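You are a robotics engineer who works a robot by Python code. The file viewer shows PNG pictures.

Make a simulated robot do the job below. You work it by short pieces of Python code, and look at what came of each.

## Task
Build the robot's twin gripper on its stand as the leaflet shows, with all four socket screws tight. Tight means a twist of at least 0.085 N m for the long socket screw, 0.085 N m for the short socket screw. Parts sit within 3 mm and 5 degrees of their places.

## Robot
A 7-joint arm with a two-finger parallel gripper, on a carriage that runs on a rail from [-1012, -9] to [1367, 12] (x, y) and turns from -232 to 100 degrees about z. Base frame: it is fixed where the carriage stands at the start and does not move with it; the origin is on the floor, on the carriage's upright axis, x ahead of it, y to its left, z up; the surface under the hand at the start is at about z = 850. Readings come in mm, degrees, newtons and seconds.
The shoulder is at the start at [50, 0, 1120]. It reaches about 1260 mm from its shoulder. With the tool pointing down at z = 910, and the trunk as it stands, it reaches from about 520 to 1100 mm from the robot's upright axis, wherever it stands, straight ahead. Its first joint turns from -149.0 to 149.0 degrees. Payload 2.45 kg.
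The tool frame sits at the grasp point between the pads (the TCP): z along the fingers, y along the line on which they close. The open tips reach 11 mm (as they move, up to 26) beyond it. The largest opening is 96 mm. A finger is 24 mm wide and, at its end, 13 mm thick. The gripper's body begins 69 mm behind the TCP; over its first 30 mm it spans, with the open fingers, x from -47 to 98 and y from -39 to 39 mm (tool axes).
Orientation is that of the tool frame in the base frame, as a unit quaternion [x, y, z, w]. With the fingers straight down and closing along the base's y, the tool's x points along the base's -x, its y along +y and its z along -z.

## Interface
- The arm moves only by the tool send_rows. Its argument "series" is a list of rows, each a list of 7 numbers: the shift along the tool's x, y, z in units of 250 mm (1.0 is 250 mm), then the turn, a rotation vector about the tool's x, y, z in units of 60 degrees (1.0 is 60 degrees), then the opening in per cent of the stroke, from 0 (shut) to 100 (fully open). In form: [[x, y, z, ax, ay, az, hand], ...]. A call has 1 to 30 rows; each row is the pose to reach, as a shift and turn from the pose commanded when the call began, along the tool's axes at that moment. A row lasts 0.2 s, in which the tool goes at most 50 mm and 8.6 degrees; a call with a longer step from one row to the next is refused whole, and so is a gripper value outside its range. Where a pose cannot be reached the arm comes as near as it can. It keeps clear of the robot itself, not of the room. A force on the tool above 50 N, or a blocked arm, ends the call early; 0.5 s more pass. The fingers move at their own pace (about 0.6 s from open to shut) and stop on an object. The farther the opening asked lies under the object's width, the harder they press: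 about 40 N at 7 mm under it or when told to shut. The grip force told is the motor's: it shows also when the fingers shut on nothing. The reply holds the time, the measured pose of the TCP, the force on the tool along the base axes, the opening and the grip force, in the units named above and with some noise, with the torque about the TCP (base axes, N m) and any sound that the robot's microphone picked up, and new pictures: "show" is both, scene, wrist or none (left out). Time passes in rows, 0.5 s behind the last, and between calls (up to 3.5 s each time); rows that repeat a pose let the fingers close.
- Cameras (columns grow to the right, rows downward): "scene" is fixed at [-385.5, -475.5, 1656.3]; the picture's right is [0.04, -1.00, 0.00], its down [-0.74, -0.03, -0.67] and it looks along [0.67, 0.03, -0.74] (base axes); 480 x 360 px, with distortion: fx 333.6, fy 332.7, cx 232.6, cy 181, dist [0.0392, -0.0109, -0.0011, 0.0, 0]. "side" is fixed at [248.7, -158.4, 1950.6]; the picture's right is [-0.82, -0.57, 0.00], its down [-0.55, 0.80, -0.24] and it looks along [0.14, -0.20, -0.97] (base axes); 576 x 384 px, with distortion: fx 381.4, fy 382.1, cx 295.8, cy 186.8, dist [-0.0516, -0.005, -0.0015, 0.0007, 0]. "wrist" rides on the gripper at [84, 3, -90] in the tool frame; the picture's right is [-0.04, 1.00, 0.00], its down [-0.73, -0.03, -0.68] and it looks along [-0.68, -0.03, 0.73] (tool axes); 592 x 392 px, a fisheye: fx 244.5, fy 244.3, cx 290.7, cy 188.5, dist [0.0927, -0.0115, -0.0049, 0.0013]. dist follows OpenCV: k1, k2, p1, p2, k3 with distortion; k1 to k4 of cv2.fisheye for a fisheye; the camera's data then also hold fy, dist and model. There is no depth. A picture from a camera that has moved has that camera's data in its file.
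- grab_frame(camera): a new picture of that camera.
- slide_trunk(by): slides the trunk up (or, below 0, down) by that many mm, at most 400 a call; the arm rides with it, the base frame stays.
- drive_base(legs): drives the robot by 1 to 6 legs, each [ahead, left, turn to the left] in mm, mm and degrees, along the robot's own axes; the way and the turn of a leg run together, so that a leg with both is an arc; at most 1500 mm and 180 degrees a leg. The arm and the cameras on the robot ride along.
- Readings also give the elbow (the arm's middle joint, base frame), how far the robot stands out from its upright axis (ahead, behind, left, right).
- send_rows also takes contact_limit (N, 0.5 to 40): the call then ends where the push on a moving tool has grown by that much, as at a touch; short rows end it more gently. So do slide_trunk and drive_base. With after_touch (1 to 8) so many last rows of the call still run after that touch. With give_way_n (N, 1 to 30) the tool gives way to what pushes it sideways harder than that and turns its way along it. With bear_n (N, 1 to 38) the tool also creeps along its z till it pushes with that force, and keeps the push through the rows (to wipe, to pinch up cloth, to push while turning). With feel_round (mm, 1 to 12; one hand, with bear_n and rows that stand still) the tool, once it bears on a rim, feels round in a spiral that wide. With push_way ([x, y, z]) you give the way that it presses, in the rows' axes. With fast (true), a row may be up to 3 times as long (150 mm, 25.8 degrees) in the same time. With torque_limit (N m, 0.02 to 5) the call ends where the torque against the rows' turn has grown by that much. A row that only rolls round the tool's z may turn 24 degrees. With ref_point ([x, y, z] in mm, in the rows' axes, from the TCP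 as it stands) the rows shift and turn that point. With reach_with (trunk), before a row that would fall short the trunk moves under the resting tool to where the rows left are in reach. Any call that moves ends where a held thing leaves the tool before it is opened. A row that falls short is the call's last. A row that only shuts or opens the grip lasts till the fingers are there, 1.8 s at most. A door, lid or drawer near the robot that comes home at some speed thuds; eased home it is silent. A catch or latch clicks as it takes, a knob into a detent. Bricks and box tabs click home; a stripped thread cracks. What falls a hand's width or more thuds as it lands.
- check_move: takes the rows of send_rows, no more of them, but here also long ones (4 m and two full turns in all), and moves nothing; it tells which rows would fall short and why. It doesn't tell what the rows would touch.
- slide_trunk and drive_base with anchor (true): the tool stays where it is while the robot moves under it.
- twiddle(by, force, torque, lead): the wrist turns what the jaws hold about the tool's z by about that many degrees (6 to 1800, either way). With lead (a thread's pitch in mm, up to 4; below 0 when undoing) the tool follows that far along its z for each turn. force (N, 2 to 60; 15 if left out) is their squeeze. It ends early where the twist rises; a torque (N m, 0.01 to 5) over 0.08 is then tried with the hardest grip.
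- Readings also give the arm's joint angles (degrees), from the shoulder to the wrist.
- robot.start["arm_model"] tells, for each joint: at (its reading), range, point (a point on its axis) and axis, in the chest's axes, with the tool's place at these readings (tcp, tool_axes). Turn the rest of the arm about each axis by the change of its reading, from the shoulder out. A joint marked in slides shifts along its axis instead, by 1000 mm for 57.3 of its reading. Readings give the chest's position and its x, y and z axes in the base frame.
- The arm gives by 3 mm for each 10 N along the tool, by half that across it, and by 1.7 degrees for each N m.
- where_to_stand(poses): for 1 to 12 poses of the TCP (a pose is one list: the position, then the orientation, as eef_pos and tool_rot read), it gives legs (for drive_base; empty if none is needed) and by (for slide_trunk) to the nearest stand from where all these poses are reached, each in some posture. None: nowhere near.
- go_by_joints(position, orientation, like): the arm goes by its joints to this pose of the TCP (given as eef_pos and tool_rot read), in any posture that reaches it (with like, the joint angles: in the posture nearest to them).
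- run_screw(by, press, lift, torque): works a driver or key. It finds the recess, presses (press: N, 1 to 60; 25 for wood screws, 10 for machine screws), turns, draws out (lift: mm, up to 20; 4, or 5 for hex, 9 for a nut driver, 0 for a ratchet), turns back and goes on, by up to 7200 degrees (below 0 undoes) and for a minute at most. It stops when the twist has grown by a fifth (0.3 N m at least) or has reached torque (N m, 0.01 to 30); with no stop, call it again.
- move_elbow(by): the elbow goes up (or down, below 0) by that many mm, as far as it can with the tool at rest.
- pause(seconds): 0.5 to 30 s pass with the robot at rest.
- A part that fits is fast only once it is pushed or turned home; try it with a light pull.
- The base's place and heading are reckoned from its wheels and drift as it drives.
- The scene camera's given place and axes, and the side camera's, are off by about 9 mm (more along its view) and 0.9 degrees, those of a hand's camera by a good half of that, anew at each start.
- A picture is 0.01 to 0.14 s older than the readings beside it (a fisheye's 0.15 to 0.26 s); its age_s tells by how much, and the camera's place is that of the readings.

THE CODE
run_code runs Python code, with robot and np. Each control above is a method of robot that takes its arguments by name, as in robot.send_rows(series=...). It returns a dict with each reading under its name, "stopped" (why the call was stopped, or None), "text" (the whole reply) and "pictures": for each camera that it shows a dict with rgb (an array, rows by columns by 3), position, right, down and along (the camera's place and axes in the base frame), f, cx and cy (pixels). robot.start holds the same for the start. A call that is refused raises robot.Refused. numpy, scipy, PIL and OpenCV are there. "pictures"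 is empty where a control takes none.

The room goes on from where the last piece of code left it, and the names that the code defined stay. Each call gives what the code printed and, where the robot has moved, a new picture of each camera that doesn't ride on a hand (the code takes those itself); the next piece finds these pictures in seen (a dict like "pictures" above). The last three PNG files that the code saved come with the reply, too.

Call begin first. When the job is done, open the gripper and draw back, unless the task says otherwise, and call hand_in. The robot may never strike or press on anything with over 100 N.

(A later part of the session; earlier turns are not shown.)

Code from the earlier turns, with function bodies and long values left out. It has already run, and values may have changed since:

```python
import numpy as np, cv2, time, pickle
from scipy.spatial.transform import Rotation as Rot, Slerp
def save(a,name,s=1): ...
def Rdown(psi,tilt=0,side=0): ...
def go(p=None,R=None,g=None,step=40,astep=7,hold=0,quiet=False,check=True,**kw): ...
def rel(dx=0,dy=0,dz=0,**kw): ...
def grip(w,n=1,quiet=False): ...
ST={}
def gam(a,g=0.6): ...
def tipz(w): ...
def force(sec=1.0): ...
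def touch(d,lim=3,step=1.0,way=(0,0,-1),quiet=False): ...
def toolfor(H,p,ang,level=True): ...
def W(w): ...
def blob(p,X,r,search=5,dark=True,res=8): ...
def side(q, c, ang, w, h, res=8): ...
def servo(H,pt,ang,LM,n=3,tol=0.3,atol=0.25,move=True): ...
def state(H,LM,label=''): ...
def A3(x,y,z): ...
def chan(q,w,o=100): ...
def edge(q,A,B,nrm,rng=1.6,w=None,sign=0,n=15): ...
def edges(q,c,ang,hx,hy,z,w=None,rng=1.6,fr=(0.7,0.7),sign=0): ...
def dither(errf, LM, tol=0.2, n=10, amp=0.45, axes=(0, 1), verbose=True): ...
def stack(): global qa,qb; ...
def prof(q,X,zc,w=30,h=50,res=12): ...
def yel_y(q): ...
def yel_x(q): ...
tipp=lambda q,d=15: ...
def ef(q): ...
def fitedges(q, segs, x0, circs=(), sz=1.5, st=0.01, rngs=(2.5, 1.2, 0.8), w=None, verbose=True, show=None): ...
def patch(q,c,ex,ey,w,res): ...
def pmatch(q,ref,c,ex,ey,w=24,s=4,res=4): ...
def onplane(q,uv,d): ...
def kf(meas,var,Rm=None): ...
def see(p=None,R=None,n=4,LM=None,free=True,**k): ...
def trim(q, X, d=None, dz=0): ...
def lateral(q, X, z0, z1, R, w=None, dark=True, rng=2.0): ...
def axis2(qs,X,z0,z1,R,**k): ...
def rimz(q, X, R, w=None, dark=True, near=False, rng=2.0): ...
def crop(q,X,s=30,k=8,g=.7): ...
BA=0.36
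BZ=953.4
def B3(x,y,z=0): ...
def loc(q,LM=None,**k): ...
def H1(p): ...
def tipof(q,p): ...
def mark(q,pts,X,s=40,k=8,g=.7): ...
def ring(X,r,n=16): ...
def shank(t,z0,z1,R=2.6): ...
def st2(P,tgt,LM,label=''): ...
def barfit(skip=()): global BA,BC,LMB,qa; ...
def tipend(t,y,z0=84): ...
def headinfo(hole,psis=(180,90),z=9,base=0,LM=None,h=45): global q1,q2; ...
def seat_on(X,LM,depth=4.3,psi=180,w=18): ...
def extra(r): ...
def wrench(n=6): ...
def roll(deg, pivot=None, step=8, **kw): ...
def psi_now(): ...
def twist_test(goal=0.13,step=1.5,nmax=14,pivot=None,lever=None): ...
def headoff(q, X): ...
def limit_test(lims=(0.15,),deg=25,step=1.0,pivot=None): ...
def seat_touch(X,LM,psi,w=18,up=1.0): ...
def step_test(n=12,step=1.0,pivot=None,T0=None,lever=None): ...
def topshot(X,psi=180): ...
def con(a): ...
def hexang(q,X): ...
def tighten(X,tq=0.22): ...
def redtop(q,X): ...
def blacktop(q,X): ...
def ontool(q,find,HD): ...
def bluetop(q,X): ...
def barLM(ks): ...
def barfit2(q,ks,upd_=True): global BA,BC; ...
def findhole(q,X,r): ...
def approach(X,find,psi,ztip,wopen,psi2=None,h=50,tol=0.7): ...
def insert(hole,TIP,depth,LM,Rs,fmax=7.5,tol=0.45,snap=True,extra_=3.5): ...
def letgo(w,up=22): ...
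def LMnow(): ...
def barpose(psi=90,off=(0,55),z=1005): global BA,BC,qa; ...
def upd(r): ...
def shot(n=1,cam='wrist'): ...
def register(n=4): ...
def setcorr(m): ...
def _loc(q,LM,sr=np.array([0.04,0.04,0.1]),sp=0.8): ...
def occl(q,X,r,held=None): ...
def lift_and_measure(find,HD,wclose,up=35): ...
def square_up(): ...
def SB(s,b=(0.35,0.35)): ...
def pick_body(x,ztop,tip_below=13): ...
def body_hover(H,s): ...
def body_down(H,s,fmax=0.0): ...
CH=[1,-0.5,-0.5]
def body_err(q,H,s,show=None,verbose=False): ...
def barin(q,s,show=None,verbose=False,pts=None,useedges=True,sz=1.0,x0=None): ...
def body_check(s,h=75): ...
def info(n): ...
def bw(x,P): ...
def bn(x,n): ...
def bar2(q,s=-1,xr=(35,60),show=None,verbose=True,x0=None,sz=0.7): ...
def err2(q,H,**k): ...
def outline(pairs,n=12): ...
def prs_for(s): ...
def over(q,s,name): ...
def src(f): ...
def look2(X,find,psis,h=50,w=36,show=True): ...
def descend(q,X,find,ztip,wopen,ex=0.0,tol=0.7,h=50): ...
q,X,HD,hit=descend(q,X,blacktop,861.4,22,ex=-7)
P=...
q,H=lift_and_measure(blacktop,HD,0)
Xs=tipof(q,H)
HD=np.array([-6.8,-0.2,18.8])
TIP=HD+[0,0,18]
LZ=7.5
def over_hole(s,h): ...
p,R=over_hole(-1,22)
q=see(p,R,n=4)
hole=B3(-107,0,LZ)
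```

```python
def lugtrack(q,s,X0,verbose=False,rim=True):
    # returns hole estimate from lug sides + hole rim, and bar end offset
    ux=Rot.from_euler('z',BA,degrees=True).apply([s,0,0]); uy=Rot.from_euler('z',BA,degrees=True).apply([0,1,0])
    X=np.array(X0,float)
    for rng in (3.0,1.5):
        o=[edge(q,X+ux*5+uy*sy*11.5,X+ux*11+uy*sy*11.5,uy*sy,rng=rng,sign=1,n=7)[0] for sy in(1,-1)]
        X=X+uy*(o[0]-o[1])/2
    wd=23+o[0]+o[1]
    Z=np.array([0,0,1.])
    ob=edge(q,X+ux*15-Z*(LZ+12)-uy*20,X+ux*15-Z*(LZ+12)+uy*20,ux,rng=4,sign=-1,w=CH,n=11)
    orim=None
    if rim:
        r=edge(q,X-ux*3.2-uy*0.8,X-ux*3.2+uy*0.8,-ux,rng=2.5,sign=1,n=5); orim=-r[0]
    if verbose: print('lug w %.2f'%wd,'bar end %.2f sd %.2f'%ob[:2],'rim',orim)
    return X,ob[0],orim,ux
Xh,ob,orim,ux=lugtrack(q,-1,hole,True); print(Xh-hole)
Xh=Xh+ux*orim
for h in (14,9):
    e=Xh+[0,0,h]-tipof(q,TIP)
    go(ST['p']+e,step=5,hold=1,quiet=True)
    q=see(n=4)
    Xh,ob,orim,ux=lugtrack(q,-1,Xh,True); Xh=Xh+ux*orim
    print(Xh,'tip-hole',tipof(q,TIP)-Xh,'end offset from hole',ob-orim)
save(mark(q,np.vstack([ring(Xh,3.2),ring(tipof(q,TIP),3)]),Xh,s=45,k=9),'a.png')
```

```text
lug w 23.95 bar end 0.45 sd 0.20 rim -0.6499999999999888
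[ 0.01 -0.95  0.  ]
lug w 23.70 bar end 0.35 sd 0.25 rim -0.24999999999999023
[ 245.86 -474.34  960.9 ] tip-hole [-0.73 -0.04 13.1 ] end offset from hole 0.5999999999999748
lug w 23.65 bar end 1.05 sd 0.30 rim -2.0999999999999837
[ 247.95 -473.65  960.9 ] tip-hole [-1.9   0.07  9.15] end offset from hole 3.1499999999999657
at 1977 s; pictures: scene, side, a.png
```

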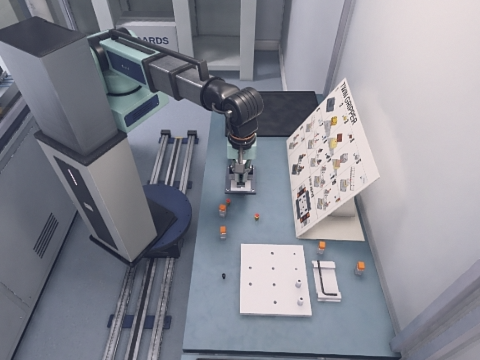

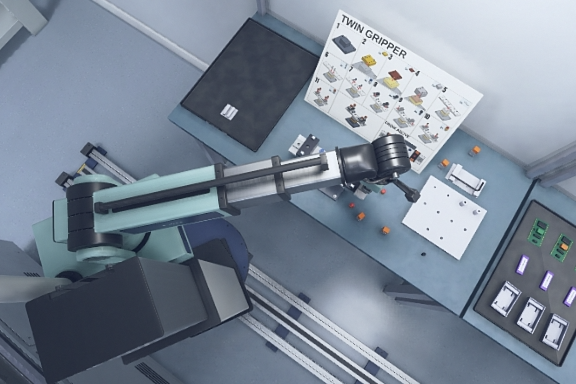

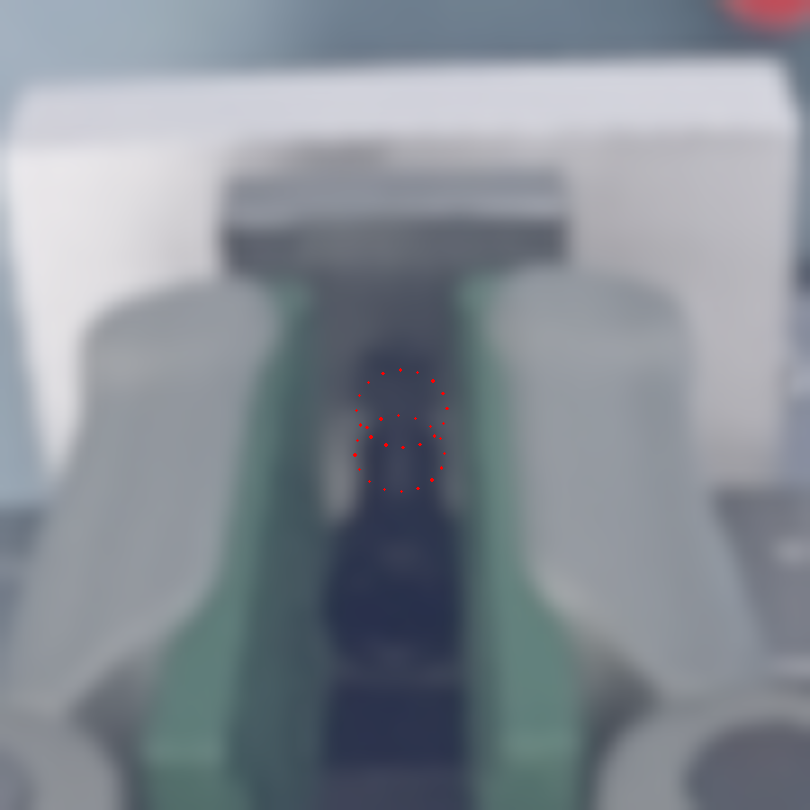

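```python
def holefrom(q,s,X0,off):
    X,ob,_,ux=lugtrack(q,s,X0,rim=False); return X+ux*(ob-off)
def screw_in(s,Xh,off,TIP,nmax=26):
    q=see(n=3); Xh=holefrom(q,s,Xh,off); e=Xh-tipof(q,TIP)
    if e[2]<-4: go(ST['p']+[e[0],e[1],e[2]+3],step=3,hold=1,quiet=True)
    for i in range(7):
        q=see(n=3); Xh=holefrom(q,s,Xh,off); e=Xh-tipof(q,TIP); print('  err',e)
        if np.hypot(*e[:2])<0.4: break
        go(ST['p']+[e[0]*0.9,e[1]*0.9,0],hold=1,quiet=True)
    F0=force(1.0)
    for i in range(nmax):
        rel(dz=-0.9,quiet=True,hold=1); F=force(0.6)-F0
        q=see(n=2,free=False); Xh=holefrom(q,s,Xh,off); e=tipof(q,TIP)-Xh
        print('tip-hole',e,'F',F,'cmd z %.1f'%ST['p'][2])
        if F[2]>1.3: break
        if np.hypot(*F[:2])>1.5: d=F[:2]/np.hypot(*F[:2])*0.5; rel(dx=d[0],dy=d[1],quiet=True)
        elif e[2]>-0.5 and np.hypot(*e[:2])>0.6: rel(dx=-e[0]*0.8,dy=-e[1]*0.8,quiet=True)
    save(mark(q,ring(Xh,3.2),Xh,s=45,k=9),'a.png')
    return Xh,F0,e
Xh,F0,e=screw_in(-1,np.array([245.7,-473.7,BZ+LZ]),0.85,TIP)
```

```text
err [ 0.65  1.79 -2.94]
  err [ 0.79  0.85 -3.4 ]
  err [-0.3   1.19 -3.06]
  err [-0.23  0.25 -3.22]
tip-hole [ 0.15 -0.57  2.54] F [-0.32 -0.29 -0.04] cmd z 1000.0
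tip-hole [ 1.09 -1.1   1.48] F [-0.23 -0.08  0.05] cmd z 999.1
tip-hole [-1.13 -0.63  1.64] F [ 0.01 -0.13 -0.01] cmd z 998.2
tip-hole [-0.02  0.18  1.23] F [-0.28  0.07  2.25] cmd z 997.3
at 1992 s; pictures: scene, side, a.png
```

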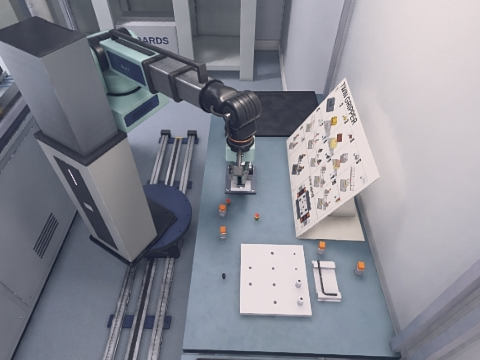

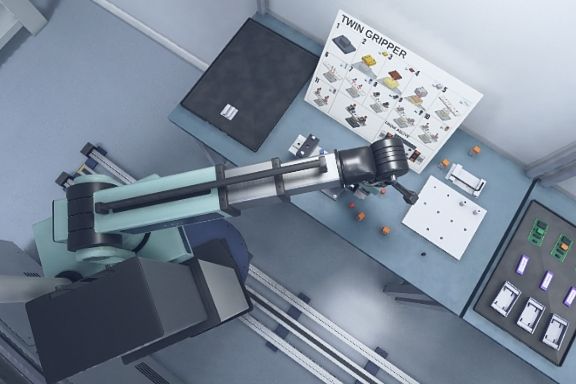

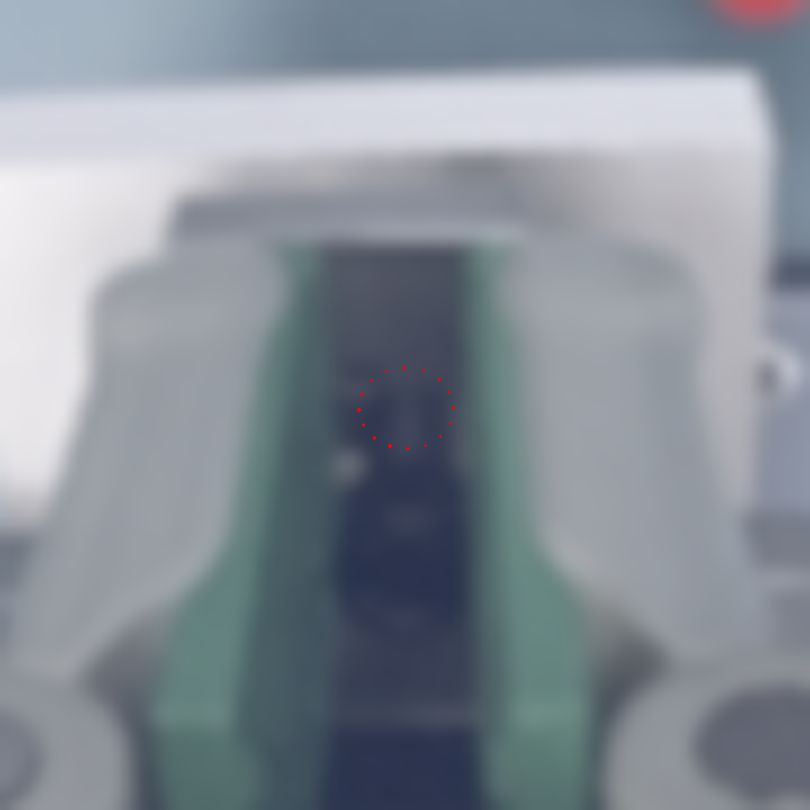

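```python
rel(dz=3,quiet=True); 
LZ=8.0
def bartrack(q,s,X0):
    ux=Rot.from_euler('z',BA,degrees=True).apply([s,0,0]); uy=Rot.from_euler('z',BA,degrees=True).apply([0,1,0]); Z=np.array([0,0,1.])
    X=np.array([X0[0],X0[1],BZ+LZ])
    for rng in (5,1.5):
        o=[edge(q,X+ux*7+uy*sy*28-Z*LZ,X+ux*13+uy*sy*28-Z*LZ,uy*sy,rng=rng,sign=-1,w=CH,n=7)[0] for sy in(1,-1)]
        ob=edge(q,X+ux*15-Z*(LZ+12)-uy*20,X+ux*15-Z*(LZ+12)+uy*20,ux,rng=rng,sign=-1,w=CH,n=11)[0]
        X=X+uy*(o[0]-o[1])/2+ux*ob
    return X,56+o[0]+o[1]
p,R=over_hole(-1,20)
offs=[]
for h in (21,17):
    q=see(over_hole(-1,h)[0]+[0.7,-1,0],R,n=5)
    Xb,wd=bartrack(q,-1,hole)
    Xl,ob,orim,ux=lugtrack(q,-1,Xb,True); Xl=Xl+ux*orim
    print(Xb,wd,Xl,Xl-Xb); offs.append(Xl-Xb)
OFF=np.mean(offs,0)
save(mark(q,np.vstack([ring(Xb+OFF,3.2),ring(tipof(q,TIP),3)]),Xl,s=45,k=9),'a.png')
```

```text
lug w 23.60 bar end 0.10 sd 0.21 rim -0.3999999999999897
[ 244.75 -473.68  961.4 ] 56.400000000000006 [ 245.16 -474.03  961.4 ] [ 0.4  -0.35  0.  ]
lug w 23.45 bar end -0.15 sd 0.24 rim -0.5499999999999892
[ 245.25 -473.15  961.4 ] 56.35 [ 245.8 -473.4  961.4] [ 0.55 -0.24  0.  ]
at 1994 s; pictures: scene, side, a.png
```

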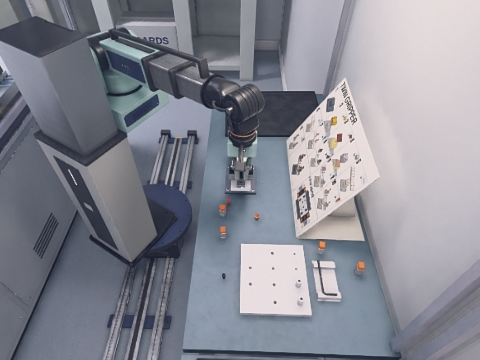

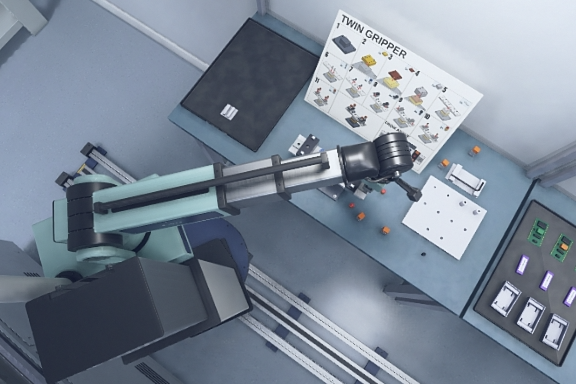

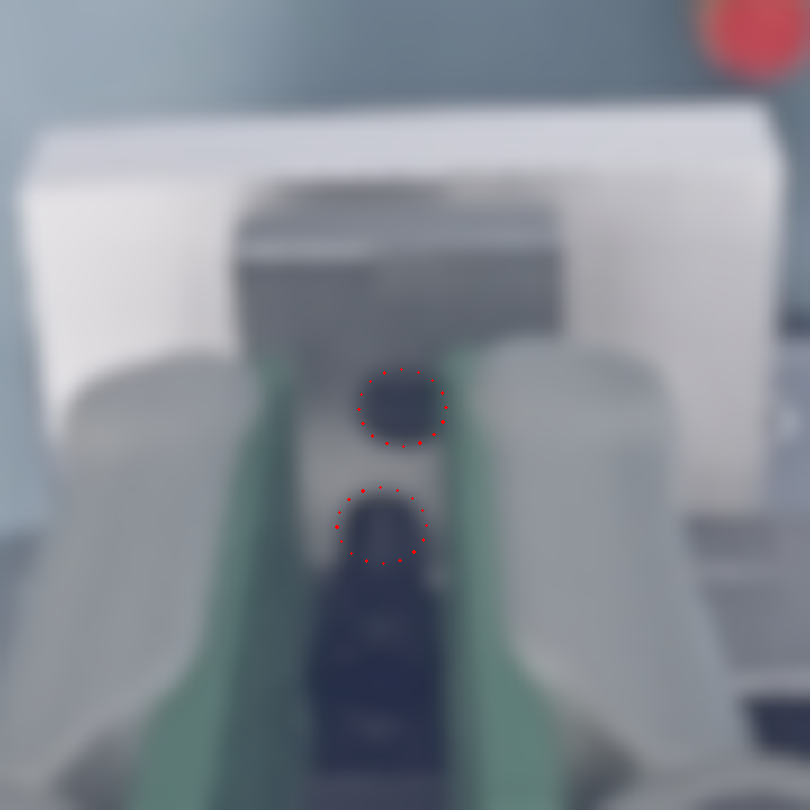

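```python
def holefrom(q,s,X0,off):
    X,wd=bartrack(q,s,np.array(X0)-off); return X+off
TIP=np.array([-7.0,-0.2,37.2])
Xh,F0,e=screw_in(-1,Xb+OFF,OFF,TIP)
```

```text
err [-0.31 -2.61 -3.47]
  err [ 0.37  0.37 -3.11]
  err [ 0.56  0.26 -3.12]
  err [-0.38  0.2  -3.34]
  err [-0.55  0.23 -3.31]
  err [ 0.36 -0.72 -2.73]
  err [ 0.61  0.3  -3.19]
tip-hole [ 0.76 -0.99  0.8 ] F [-0.03 -0.12 -0.58] cmd z 1000.9
tip-hole [ 0.69  0.15 -0.19] F [ 0.11 -0.17 -0.33] cmd z 1000.0
tip-hole [-0.7   0.04  0.65] F [ 0.01 -0.2  -0.21] cmd z 999.1
tip-hole [-0.51  0.03 -0.66] F [ 0.19  0.2  -0.7 ] cmd z 998.2
tip-hole [ 0.52  0.11 -1.86] F [ 0.   -0.01 -0.4 ] cmd z 997.3
tip-hole [ 0.51  0.1  -2.97] F [-0.15  0.32  0.15] cmd z 996.4
tip-hole [ 0.71  0.11 -2.97] F [-0.15 -0.04 -0.68] cmd z 995.5
tip-hole [ 0.76  0.11 -5.36] F [ 0.19 -0.24 -0.2 ] cmd z 994.6
tip-hole [ 1.11  0.16 -6.81] F [-0.25 -0.1  -0.73] cmd z 993.7
tip-hole [ 1.11  0.14 -6.81] F [ 0.17 -0.09 -0.43] cmd z 992.8
tip-hole [ 0.35  0.26 -6.42] F [-0.49 -0.25 -0.17] cmd z 991.9
tip-hole [ 0.94  0.23 -8.53] F [-0.28 -0.22  0.24] cmd z 991.0
tip-hole [ 0.08  0.17 -9.3 ] F [-0.2   0.08 -1.8 ] cmd z 990.1
tip-hole [ 0.31  0.29 -9.43] F [-0.71  0.7  -1.37] cmd z 989.2
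tip-hole [ 0.52  0.08 -9.87] F [-0.17 -1.64  2.48] cmd z 988.3
at 2031 s; pictures: scene, side, a.png
```

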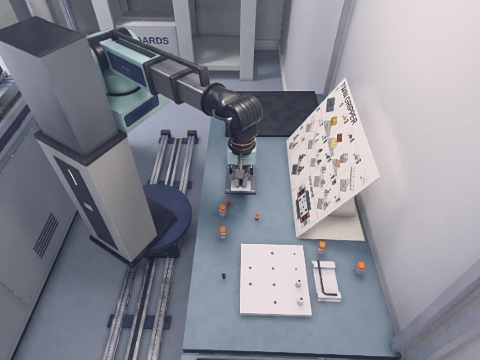

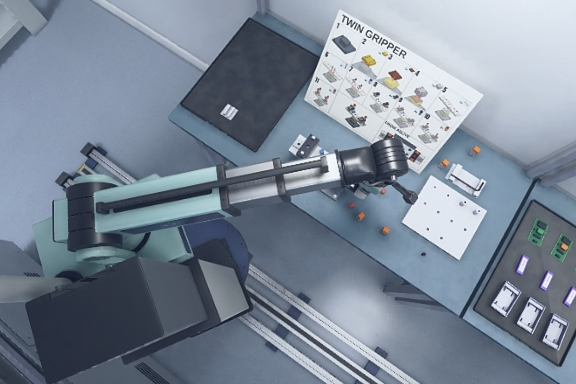

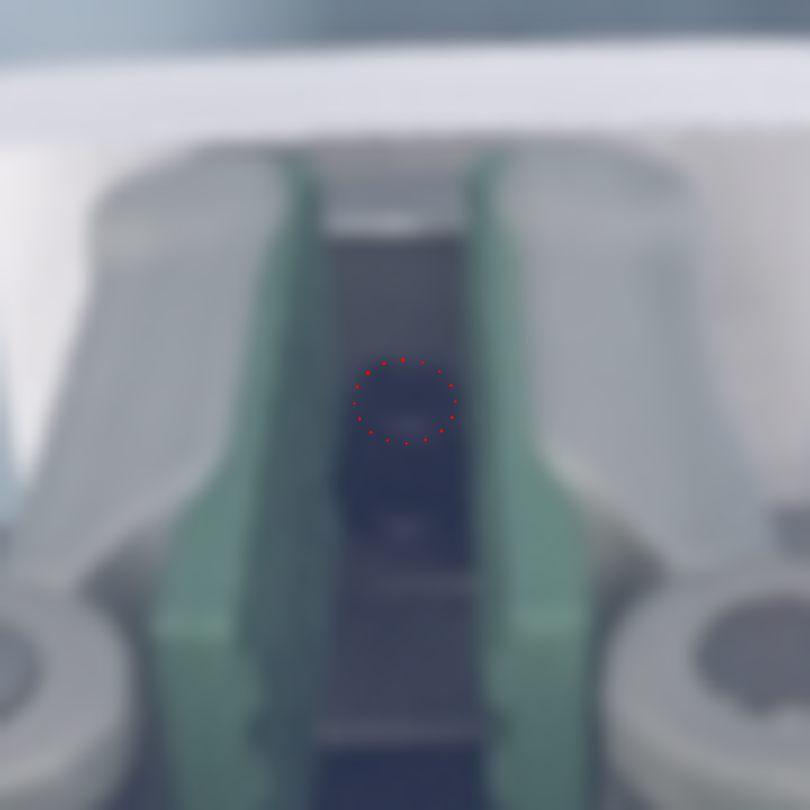

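```python
rel(dz=0.9,quiet=True,hold=1); print(force(0.6)-F0)
PV=ST['p']+ST['R'].apply([-7,-0.2,0]); PSI0=psi_now(); print(PV,PSI0)
def rd(r): return 'psi %.1f'%psi_now(),np.round(np.array(r['wrist_force'])-F0,1),r['wrist_torque'],r['grip_width'],r['eef_pos'][2]
for i in range(4):
    r=roll(5,PV,step=5); print(rd(r))
print(force(0.6)-F0)
q=shot(2); save(gam(q['rgb']),'a.png',2)
```

```text
[ 0.08 -0.16 -2.07]
[ 245.85 -473.8   989.16] -179.28584614570943
('psi 175.6', array([-0.2, -0.2, -0.8]), [0.02, -0.01, 0.03], 9.9, 988.8)
('psi 170.5', array([ 0.6,  0.1, -0.4]), [0.0, -0.03, 0.01], 9.9, 988.8)
('psi 165.4', array([-0.6,  1.1, -0.3]), [-0.04, 0.0, 0.02], 9.9, 990.1)
('psi 160.6', array([0.3, 0.7, 2.6]), [0.06, -0.02, 0.02], 9.9, 990.0)
[0.07 0.54 1.95]
at 2036 s; pictures: scene, side, a.png
```

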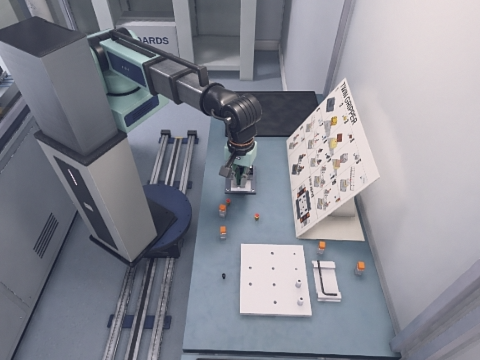

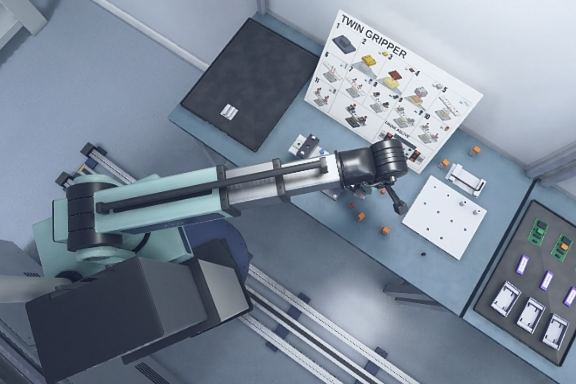

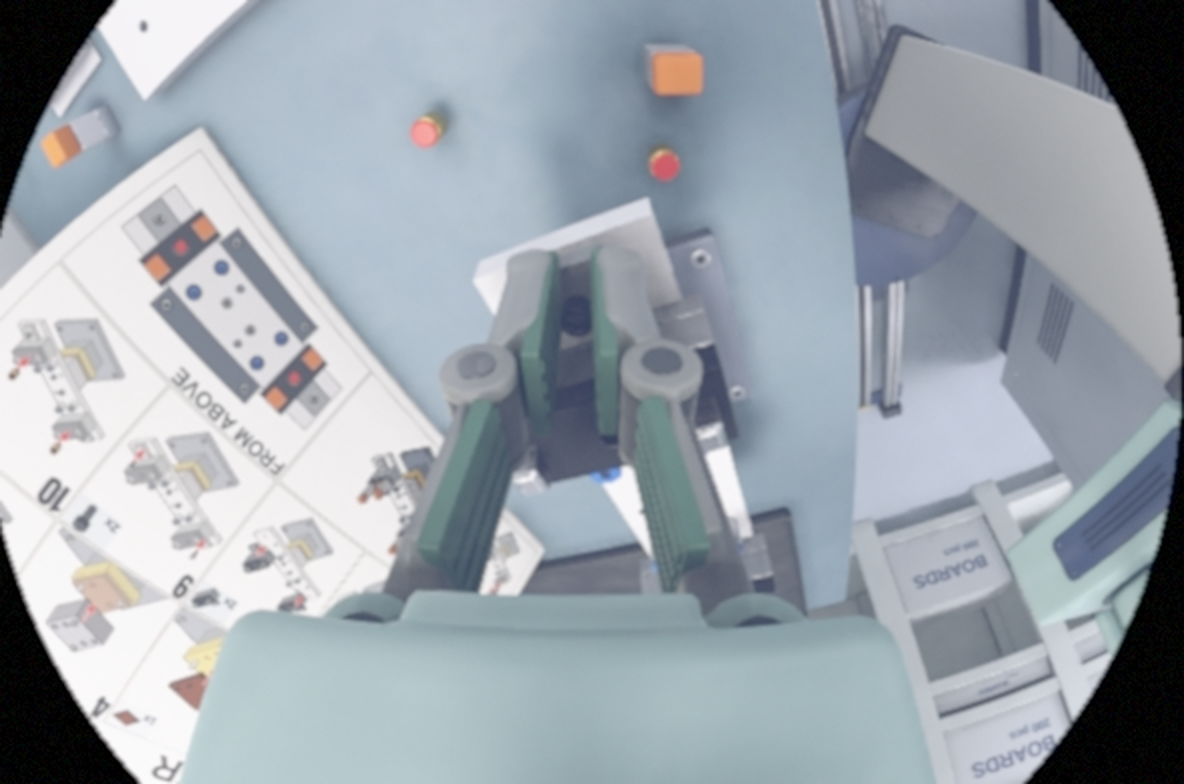

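```python
r=grip(14,2); F1=force(1.0); print('F open',F1)
F0=F1
for i in range(8):
    r=roll(-5.5,PV,step=5.5); print(rd(r),force(0.5)-F0)
q=shot(2); save(crop(q,Xh,50,8),'a.png')
```

```text
t2036 pos [238.9, -471.0, 987.5] psi 160.3 z [0.002, 0.002] F [-0.1, 0.0, -0.6] T [-0.02, -0.02, -0.02] w 14.3 0.1 | ['mean force: [0.27, 0.28, 0.83]']
F open [ 0.32 -0.28 -0.07]
('psi 166.1', array([-0.5,  0.4,  0.8]), [-0.01, 0.0, 0.01], 14.3, 989.1) [-0.02  0.39  0.11]
('psi 171.8', array([-0.1,  0.4,  1.1]), [0.0, 0.01, 0.0], 14.3, 988.0) [-0.54 -0.17 -0.37]
('psi 177.2', array([-0.7, -0.1, -0. ]), [0.0, 0.02, -0.03], 14.3, 986.7) [-0.45  0.55  0.07]
('psi -177.2', array([-0.6, -0.1,  0.5]), [-0.02, 0.02, 0.0], 14.3, 988.6) [-0.33  0.26  0.05]
('psi -171.8', array([0.3, 0.1, 0.9]), [0.03, 0.04, -0.03], 14.3, 988.0) [-1.02  0.12  0.19]
('psi -166.8', array([-0. ,  0.2,  0.2]), [0.0, 0.0, -0.04], 14.3, 988.4) [-0.27  0.22  0.38]
('psi -161.0', array([-0.4,  0.3, -0.3]), [-0.02, 0.02, 0.02], 14.3, 988.8) [0.07 0.4  0.14]
('psi -155.5', array([-0.2,  1.9, -0.3]), [-0.02, 0.0, -0.01], 14.3, 988.9) [-0.27  0.14  0.5 ]
at 2047 s; pictures: scene, side, a.png
```

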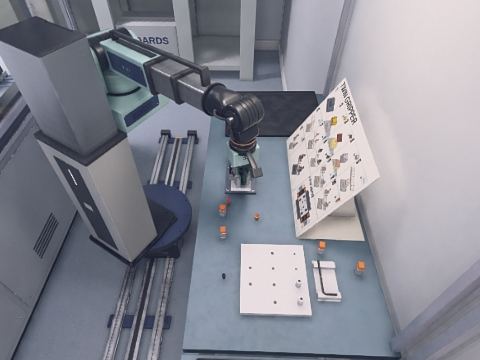

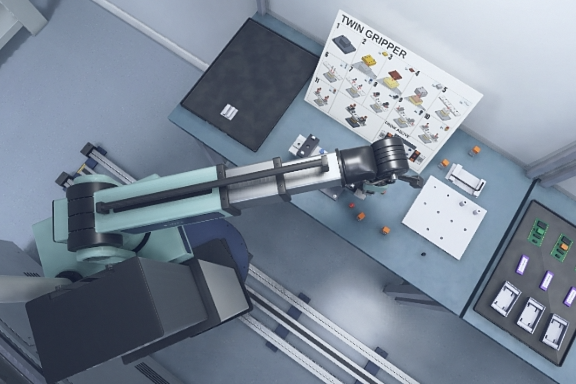

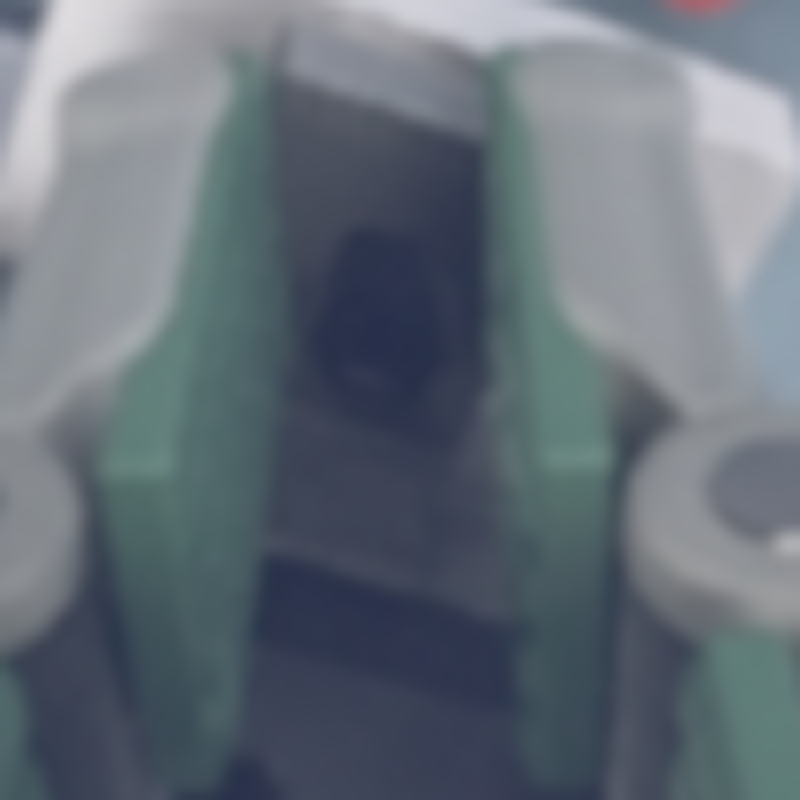

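```python
def toolpose_at(PV,psi,ecc=7.0):
    R=Rdown(psi); return np.array(PV)-R.apply([-ecc,-0.2,0]),R
def stroke(PV,psi0,amp=24,tl=0.15,ecc=7.0,wo=14,verbose=True):
    p,R=toolpose_at(PV,psi0+amp,ecc)
    cur=(psi_now()-psi0+180)%360-180
    if abs(cur-amp)>1.0:
        roll(cur-amp,PV,step=8)
    go(p,R,quiet=True)
    r=grip(0,1,quiet=True); w0=ST['r']['grip_width']
    r=roll(2*amp,PV,step=6,torque_limit=tl)
    F=np.array(r['wrist_force'])-F0; l=ST['mR'].apply([-ecc,0,0])/1000
    tz=r['wrist_torque'][2]-(l[0]*F[1]-l[1]*F[0])
    turned=amp-((psi_now()-psi0+180)%360-180)
    if verbose: print('w %.1f->%.1f turned %.0f Tz %.2f F'%(w0,r['grip_width'],turned,tz),F.round(1),r['stopped'])
    st=r['stopped']
    return st,tz,turned
PSI0=180.7
for k in range(8):
    st,tz,tu=stroke(PV,PSI0)
    if st: break
    grip(14,1,quiet=True)
q=shot(2); save(crop(q,Xh,50,8),'a.png')
```

```text
w 9.7->9.7 turned 48 Tz -0.00 F [ 1.3 -0.3  0.5] None
w 9.7->9.7 turned 48 Tz -0.01 F [ 1.2 -0.9 -1.2] None
w 10.1->10.1 turned 48 Tz 0.02 F [-2.5  1.   0.1] None
w 9.6->9.6 turned 48 Tz 0.01 F [ 0.4  0.1 -0.6] None
w 10.1->10.1 turned 48 Tz -0.02 F [ 0.6 -0.3  0.3] None
w 9.5->9.5 turned 48 Tz 0.02 F [-2.9  1.7  0.5] None
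w 10.2->10.2 turned 48 Tz -0.01 F [-2.7  1.1  3.4] None
w 10.0->10.0 turned 48 Tz -0.01 F [-3.   0.6  0.8] None
at 2095 s; pictures: scene, side, a.png
```

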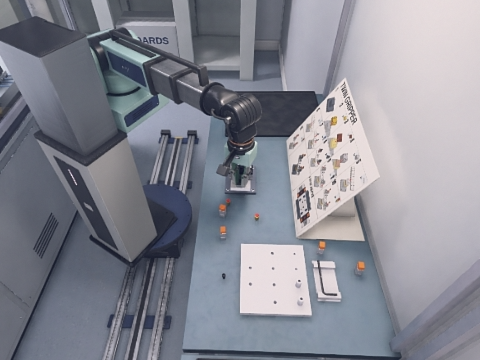

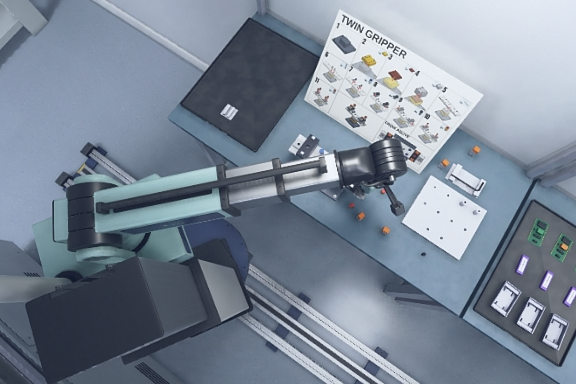

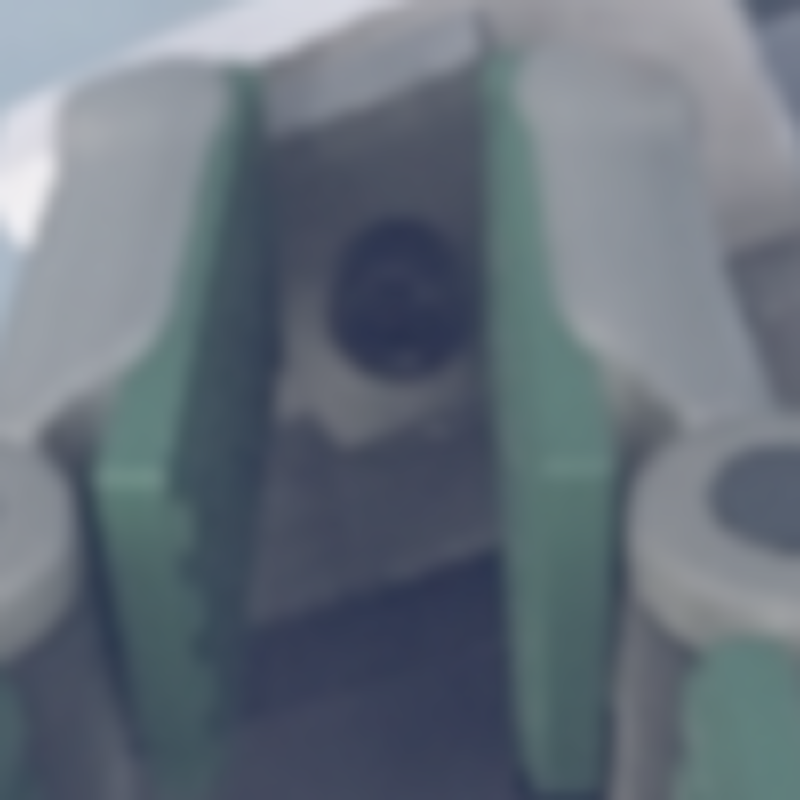

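```python
for k in range(12):
    st,tz,tu=stroke(PV,PSI0)
    if st or tz>0.1: break
    grip(14,1,quiet=True)
q=shot(2); save(crop(q,Xh,50,8),'a.png')
```

```text
w 9.8->9.8 turned 48 Tz -0.01 F [-0.1  1.5 -0.3] None
w 10.0->10.0 turned 48 Tz 0.02 F [-1.8  0.6 -0.8] None
w 9.5->9.5 turned 48 Tz -0.02 F [0.8 1.1 0.2] None
w 9.6->9.6 turned 48 Tz 0.05 F [-1.8 -1.4  1.2] None
w 10.0->10.0 turned 48 Tz 0.03 F [ 0.9 -0.7  0.4] None
w 9.3->9.3 turned 48 Tz -0.00 F [ 0.9 -0.  -2.2] None
w 9.9->9.9 turned 48 Tz 0.06 F [ 1.2  0.8 -3.3] None
w 9.7->9.7 turned 48 Tz -0.01 F [-2.3  0.9  0.8] None
w 9.7->9.7 turned 48 Tz 0.07 F [-2.3 -0.3 -0.1] None
w 9.9->9.9 turned 48 Tz -0.00 F [-4.1  0.4  2.7] None
w 9.8->9.8 turned 48 Tz -0.01 F [ 0.4 -1.   2.1] None
w 10.0->10.0 turned 48 Tz 0.02 F [-3.   1.9  0.6] None
at 2169 s; pictures: scene, side, a.png
```

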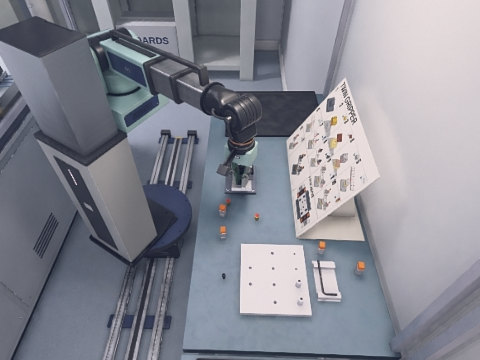

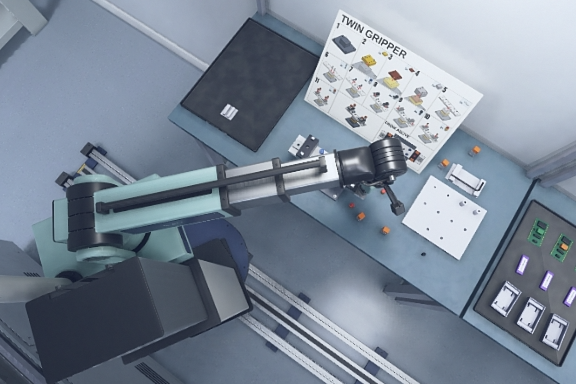

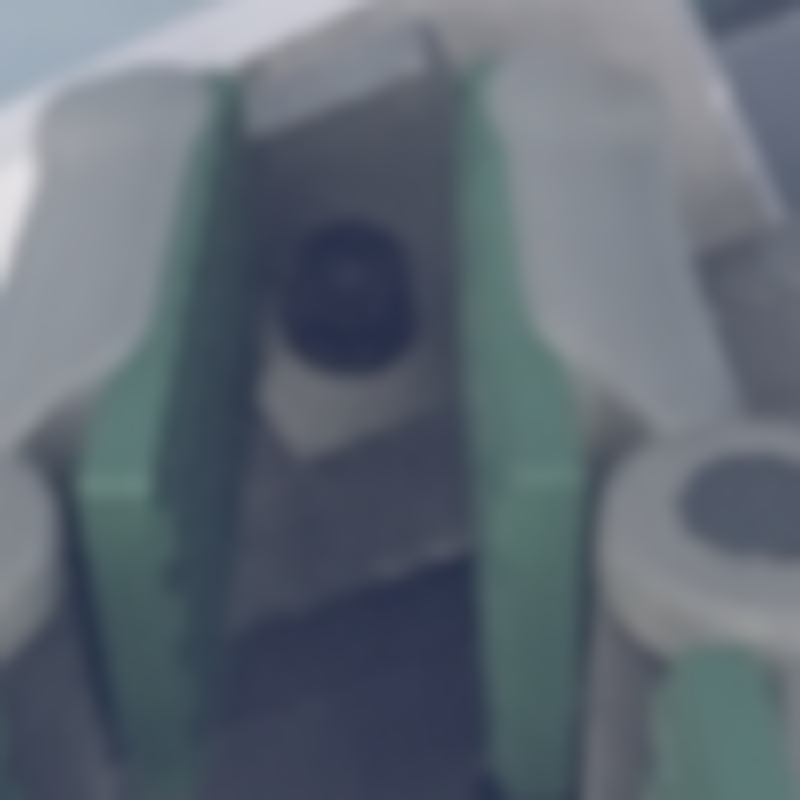

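```python
for k in range(12):
    st,tz,tu=stroke(PV,PSI0)
    if st or tz>0.1: break
    grip(14,1,quiet=True)
q=shot(2); save(crop(q,Xh,50,8),'a.png')
```

```text
w 8.5->8.5 turned 48 Tz -0.01 F [ 0.5 -0.5  0.9] None
w 9.5->9.5 turned 48 Tz -0.01 F [-2.2 -1.2  0.4] None
w 10.0->10.0 turned 48 Tz 0.02 F [-1.8 -1.  -0.2] None
w 9.9->9.9 turned 48 Tz 0.02 F [ 0.1  0.7 -0.2] None
w 8.7->8.7 turned 48 Tz 0.01 F [-2.   0.4 -1.4] None
w 8.7->8.7 turned 48 Tz 0.00 F [-2.3  0.6 -0.2] None
w 9.4->9.4 turned 48 Tz 0.00 F [-3.1  0.8  2.7] None
w 10.1->10.1 turned 48 Tz 0.02 F [-2.   0.4  0.4] None
w 9.8->9.8 turned 48 Tz 0.03 F [-1.6 -0.3  0.2] None
w 9.1->8.5 turned 48 Tz 0.03 F [-2.3  0.9  0.3] None
w 9.7->8.9 turned 44 Tz -0.01 F [-0.6  0.2 -0.5] stopped in row 8: the torque grew by the amount asked; the commanded pose is now the measured one
at 2234 s; pictures: scene, side, a.png
```

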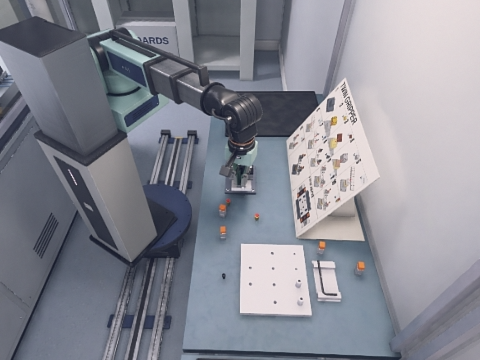

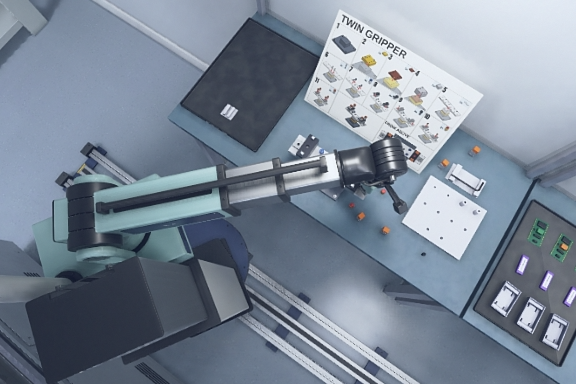

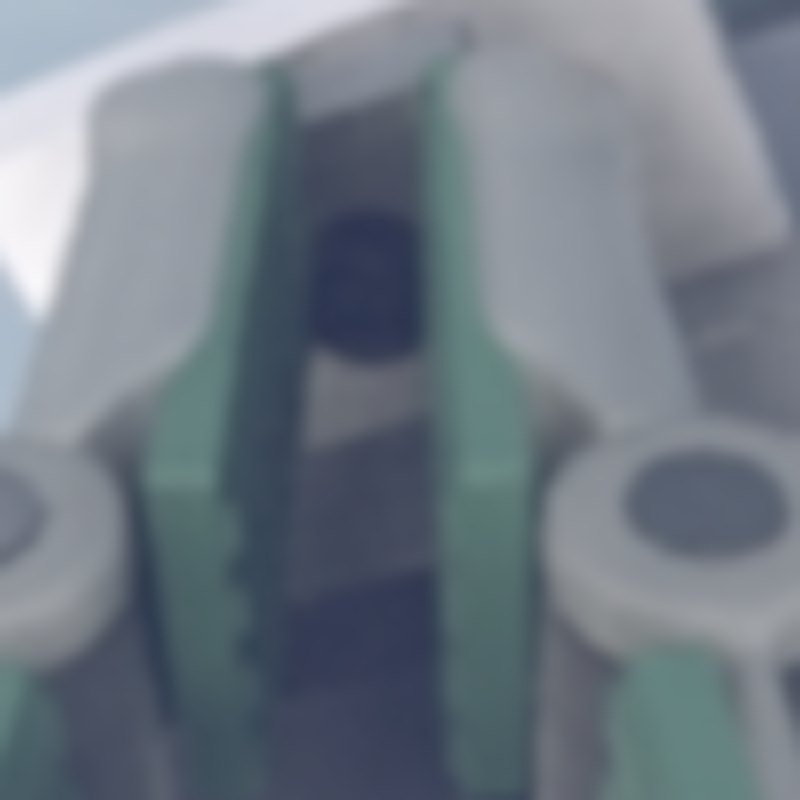

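```python
print(psi_now(),ST['p'],PV)
PV2=ST['p']+ST['R'].apply([-7,-0.2,0])
def steps(n,step,PV,ecc=7):
    out=[]
    for i in range(n):
        r=roll(step,PV); F=np.array(r['wrist_force'])-F0; l=ST['mR'].apply([-ecc,0,0])/1000
        tz=r['wrist_torque'][2]-(l[0]*F[1]-l[1]*F[0]); out.append(tz)
        print('psi %.1f Tz %.2f w %.1f'%(psi_now(),tz,r['grip_width']),F.round(1))
    return out
o=steps(7,1.2,PV2)
```

```text
160.33082001710233 [ 239.39 -473.29  988.9 ] [ 245.85 -473.8   989.16]
psi 159.7 Tz 0.14 w 8.9 [-1.3  0.4 -0.7]
psi 158.6 Tz 0.13 w 8.9 [-0.1  1.8  1. ]
psi 157.3 Tz 0.10 w 8.9 [-1.   3.4  2.6]
psi 156.2 Tz 0.14 w 8.9 [-0.7  3.3  3.3]
psi 155.2 Tz 0.12 w 8.9 [-0.2  4.   0.3]
psi 154.0 Tz 0.12 w 8.9 [-0.5  1.   0.6]
psi 152.6 Tz 0.10 w 8.9 [-0.4  1.1  0.1]
at 2238 s; pictures: scene, side
```

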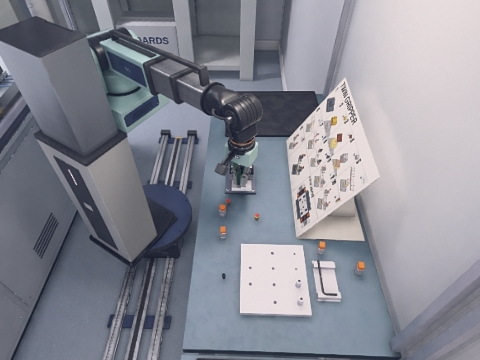

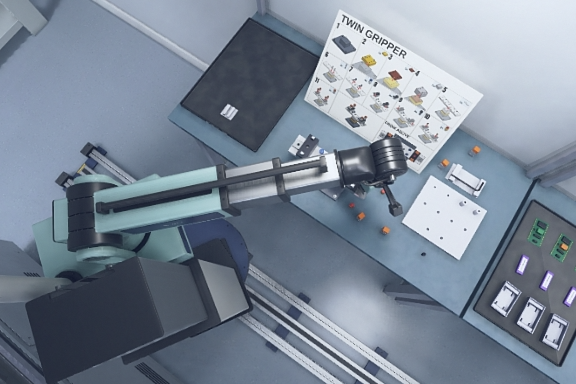

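```python
grip(13,1,quiet=True)
cur=(psi_now()-PSI0+180)%360-180
roll(cur-26,PV,step=8)
p,R=toolpose_at(PV,PSI0+26); go(p,R,quiet=True,hold=1)
grip(0,1,quiet=True); print(ST['r']['grip_width'])
o=steps(20,2.0,PV)
```

```text
9.5
psi -154.7 Tz 0.13 w 9.5 [-0.8  0.2  0.2]
psi -156.7 Tz 0.14 w 9.5 [-1.5  2.5 -0.1]
psi -158.4 Tz 0.14 w 9.5 [-0.5  0.9  0.4]
psi -160.5 Tz 0.18 w 9.5 [-2.9  0.9  0.1]
psi -162.5 Tz 0.13 w 9.5 [-2.   1.8  0.5]
psi -164.6 Tz 0.14 w 9.5 [1.6 1.8 0.7]
psi -166.5 Tz 0.14 w 9.5 [ 0.9  1.5 -0.1]
psi -168.4 Tz 0.16 w 9.5 [-0.3  1.9 -0. ]
psi -170.5 Tz 0.16 w 9.5 [-2.3  2.1  0.2]
psi -172.3 Tz 0.13 w 9.5 [-0.9  1.6 -0. ]
psi -174.5 Tz 0.17 w 9.5 [-0.6  1.3  0.4]
psi -176.5 Tz 0.16 w 9.5 [-1.   1.1  1. ]
psi -178.4 Tz 0.16 w 9.5 [0.2 1.9 0.3]
psi 179.6 Tz 0.12 w 9.5 [-1.2  1.9  0.3]
psi 177.5 Tz 0.14 w 9.5 [ 0.2  3.2 -0.2]
psi 175.7 Tz 0.13 w 9.9 [-1.6  3.3 -0.4]
psi 173.4 Tz 0.18 w 9.9 [-2.2  1.7 -0.3]
psi 171.7 Tz 0.12 w 9.9 [-2.9  3.7  0.2]
psi 169.4 Tz 0.14 w 9.9 [-2.5  3.8  0.1]
psi 167.4 Tz 0.12 w 9.9 [-0.7  3.9  0.6]
at 2254 s; pictures: scene, side
```

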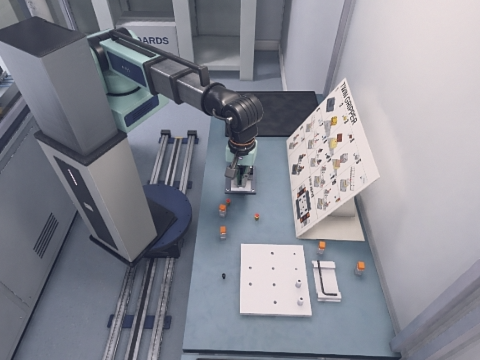

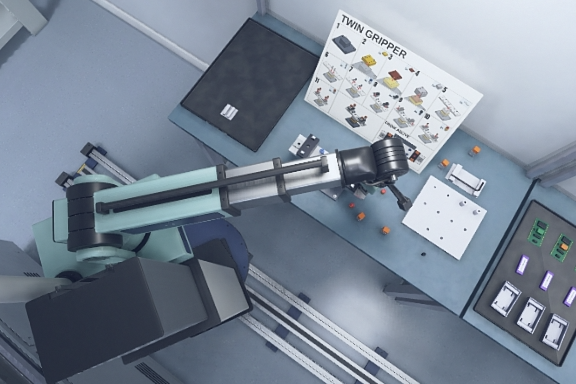

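```python
def slow_stroke(PV,psi0,n=16,step=3.0,a0=25):
    grip(13.5,1,quiet=True)
    cur=(psi_now()-psi0+180)%360-180
    roll(cur-a0,PV,step=8)
    p,R=toolpose_at(PV,psi0+a0); go(p,R,quiet=True,hold=1)
    grip(0,1,quiet=True); ws=[ST['r']['grip_width']]; ts=[]; Fs=[]
    for i in range(n):
        r=roll(step,PV); F=np.array(r['wrist_force'])-F0; l=ST['mR'].apply([-7,0,0])/1000
        ts.append(r['wrist_torque'][2]-(l[0]*F[1]-l[1]*F[0])); ws.append(r['grip_width']); Fs.append(F)
    print('Tz',np.round(ts,2),'\n w',ws,'F',np.mean(Fs,0))
    return np.array(ts)
t=slow_stroke(PV,PSI0); t=slow_stroke(PV,PSI0)
```

```text
Tz [-0.06  0.02  0.09  0.09  0.13  0.16  0.2   0.19  0.2   0.2   0.17  0.23  0.21  0.17  0.17  0.22] 
 w [9.2, 9.2, 8.7, 8.7, 8.7, 8.7, 8.7, 8.7, 9.2, 9.2, 9.2, 9.2, 9.2, 9.2, 9.2, 9.9, 9.9] F [ 0.12  1.45 -0.23]
Tz [ 0.08  0.07  0.1   0.09  0.03  0.   -0.02 -0.07 -0.02  0.06  0.07  0.06  0.19  0.16  0.23  0.17] 
 w [9.9, 9.9, 9.9, 9.9, 9.5, 9.5, 9.5, 9.5, 9.2, 9.2, 8.9, 8.4, 8.9, 8.9, 9.0, 9.0, 9.0] F [-0.75  1.11 -0.07]
at 2282 s; pictures: scene, side
```

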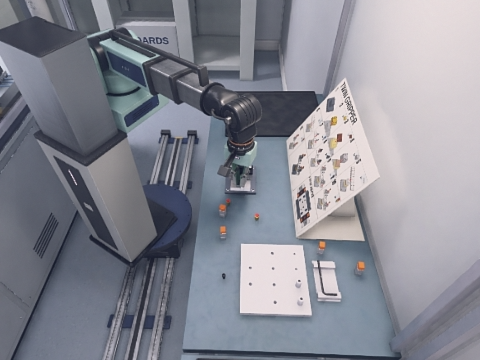

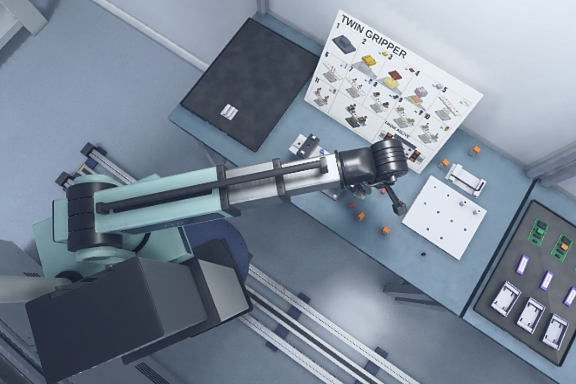

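```python
grip(14,2,quiet=True)
cur=(psi_now()-PSI0+180)%360-180
roll(cur,PV,step=8)
rel(dz=10,step=5,quiet=True); rel(dx=-10,dz=35,step=15,quiet=True); grip(50,1,quiet=True)
q=see(B3(-112,0,50),Rdown(180+BA),n=4)
Xb,wd=bartrack(q,-1,B3(-107,0,8)); print(Xb,wd)
Hh=Xb+OFF
print('rim z',rimz(q,Hh+[0,0,6],4.7)-Hh[2])
save(mark(q,np.vstack([ring(Hh+[0,0,6],5),ring(Hh,5)]),Hh,s=45,k=9),'b.png')
rel(dz=40,quiet=True)
go([100,-440,1030],Rdown(180),quiet=True)
q,X,obs=look2([3,-438,868.4],blacktop,(180,100))
```

```text
[ 243.96 -474.14  961.4 ] 56.0
rim z 4.97523304063327
seen [  -2.49 -436.98  868.4 ]
seen [   4.34 -437.78  868.4 ]
two views (array([   2.8 , -438.7 ,  862.61]), [[-2.3, 3.6], [-2.7, -3.2]])
at 2300 s; pictures: scene, side, b.png, a.png
```

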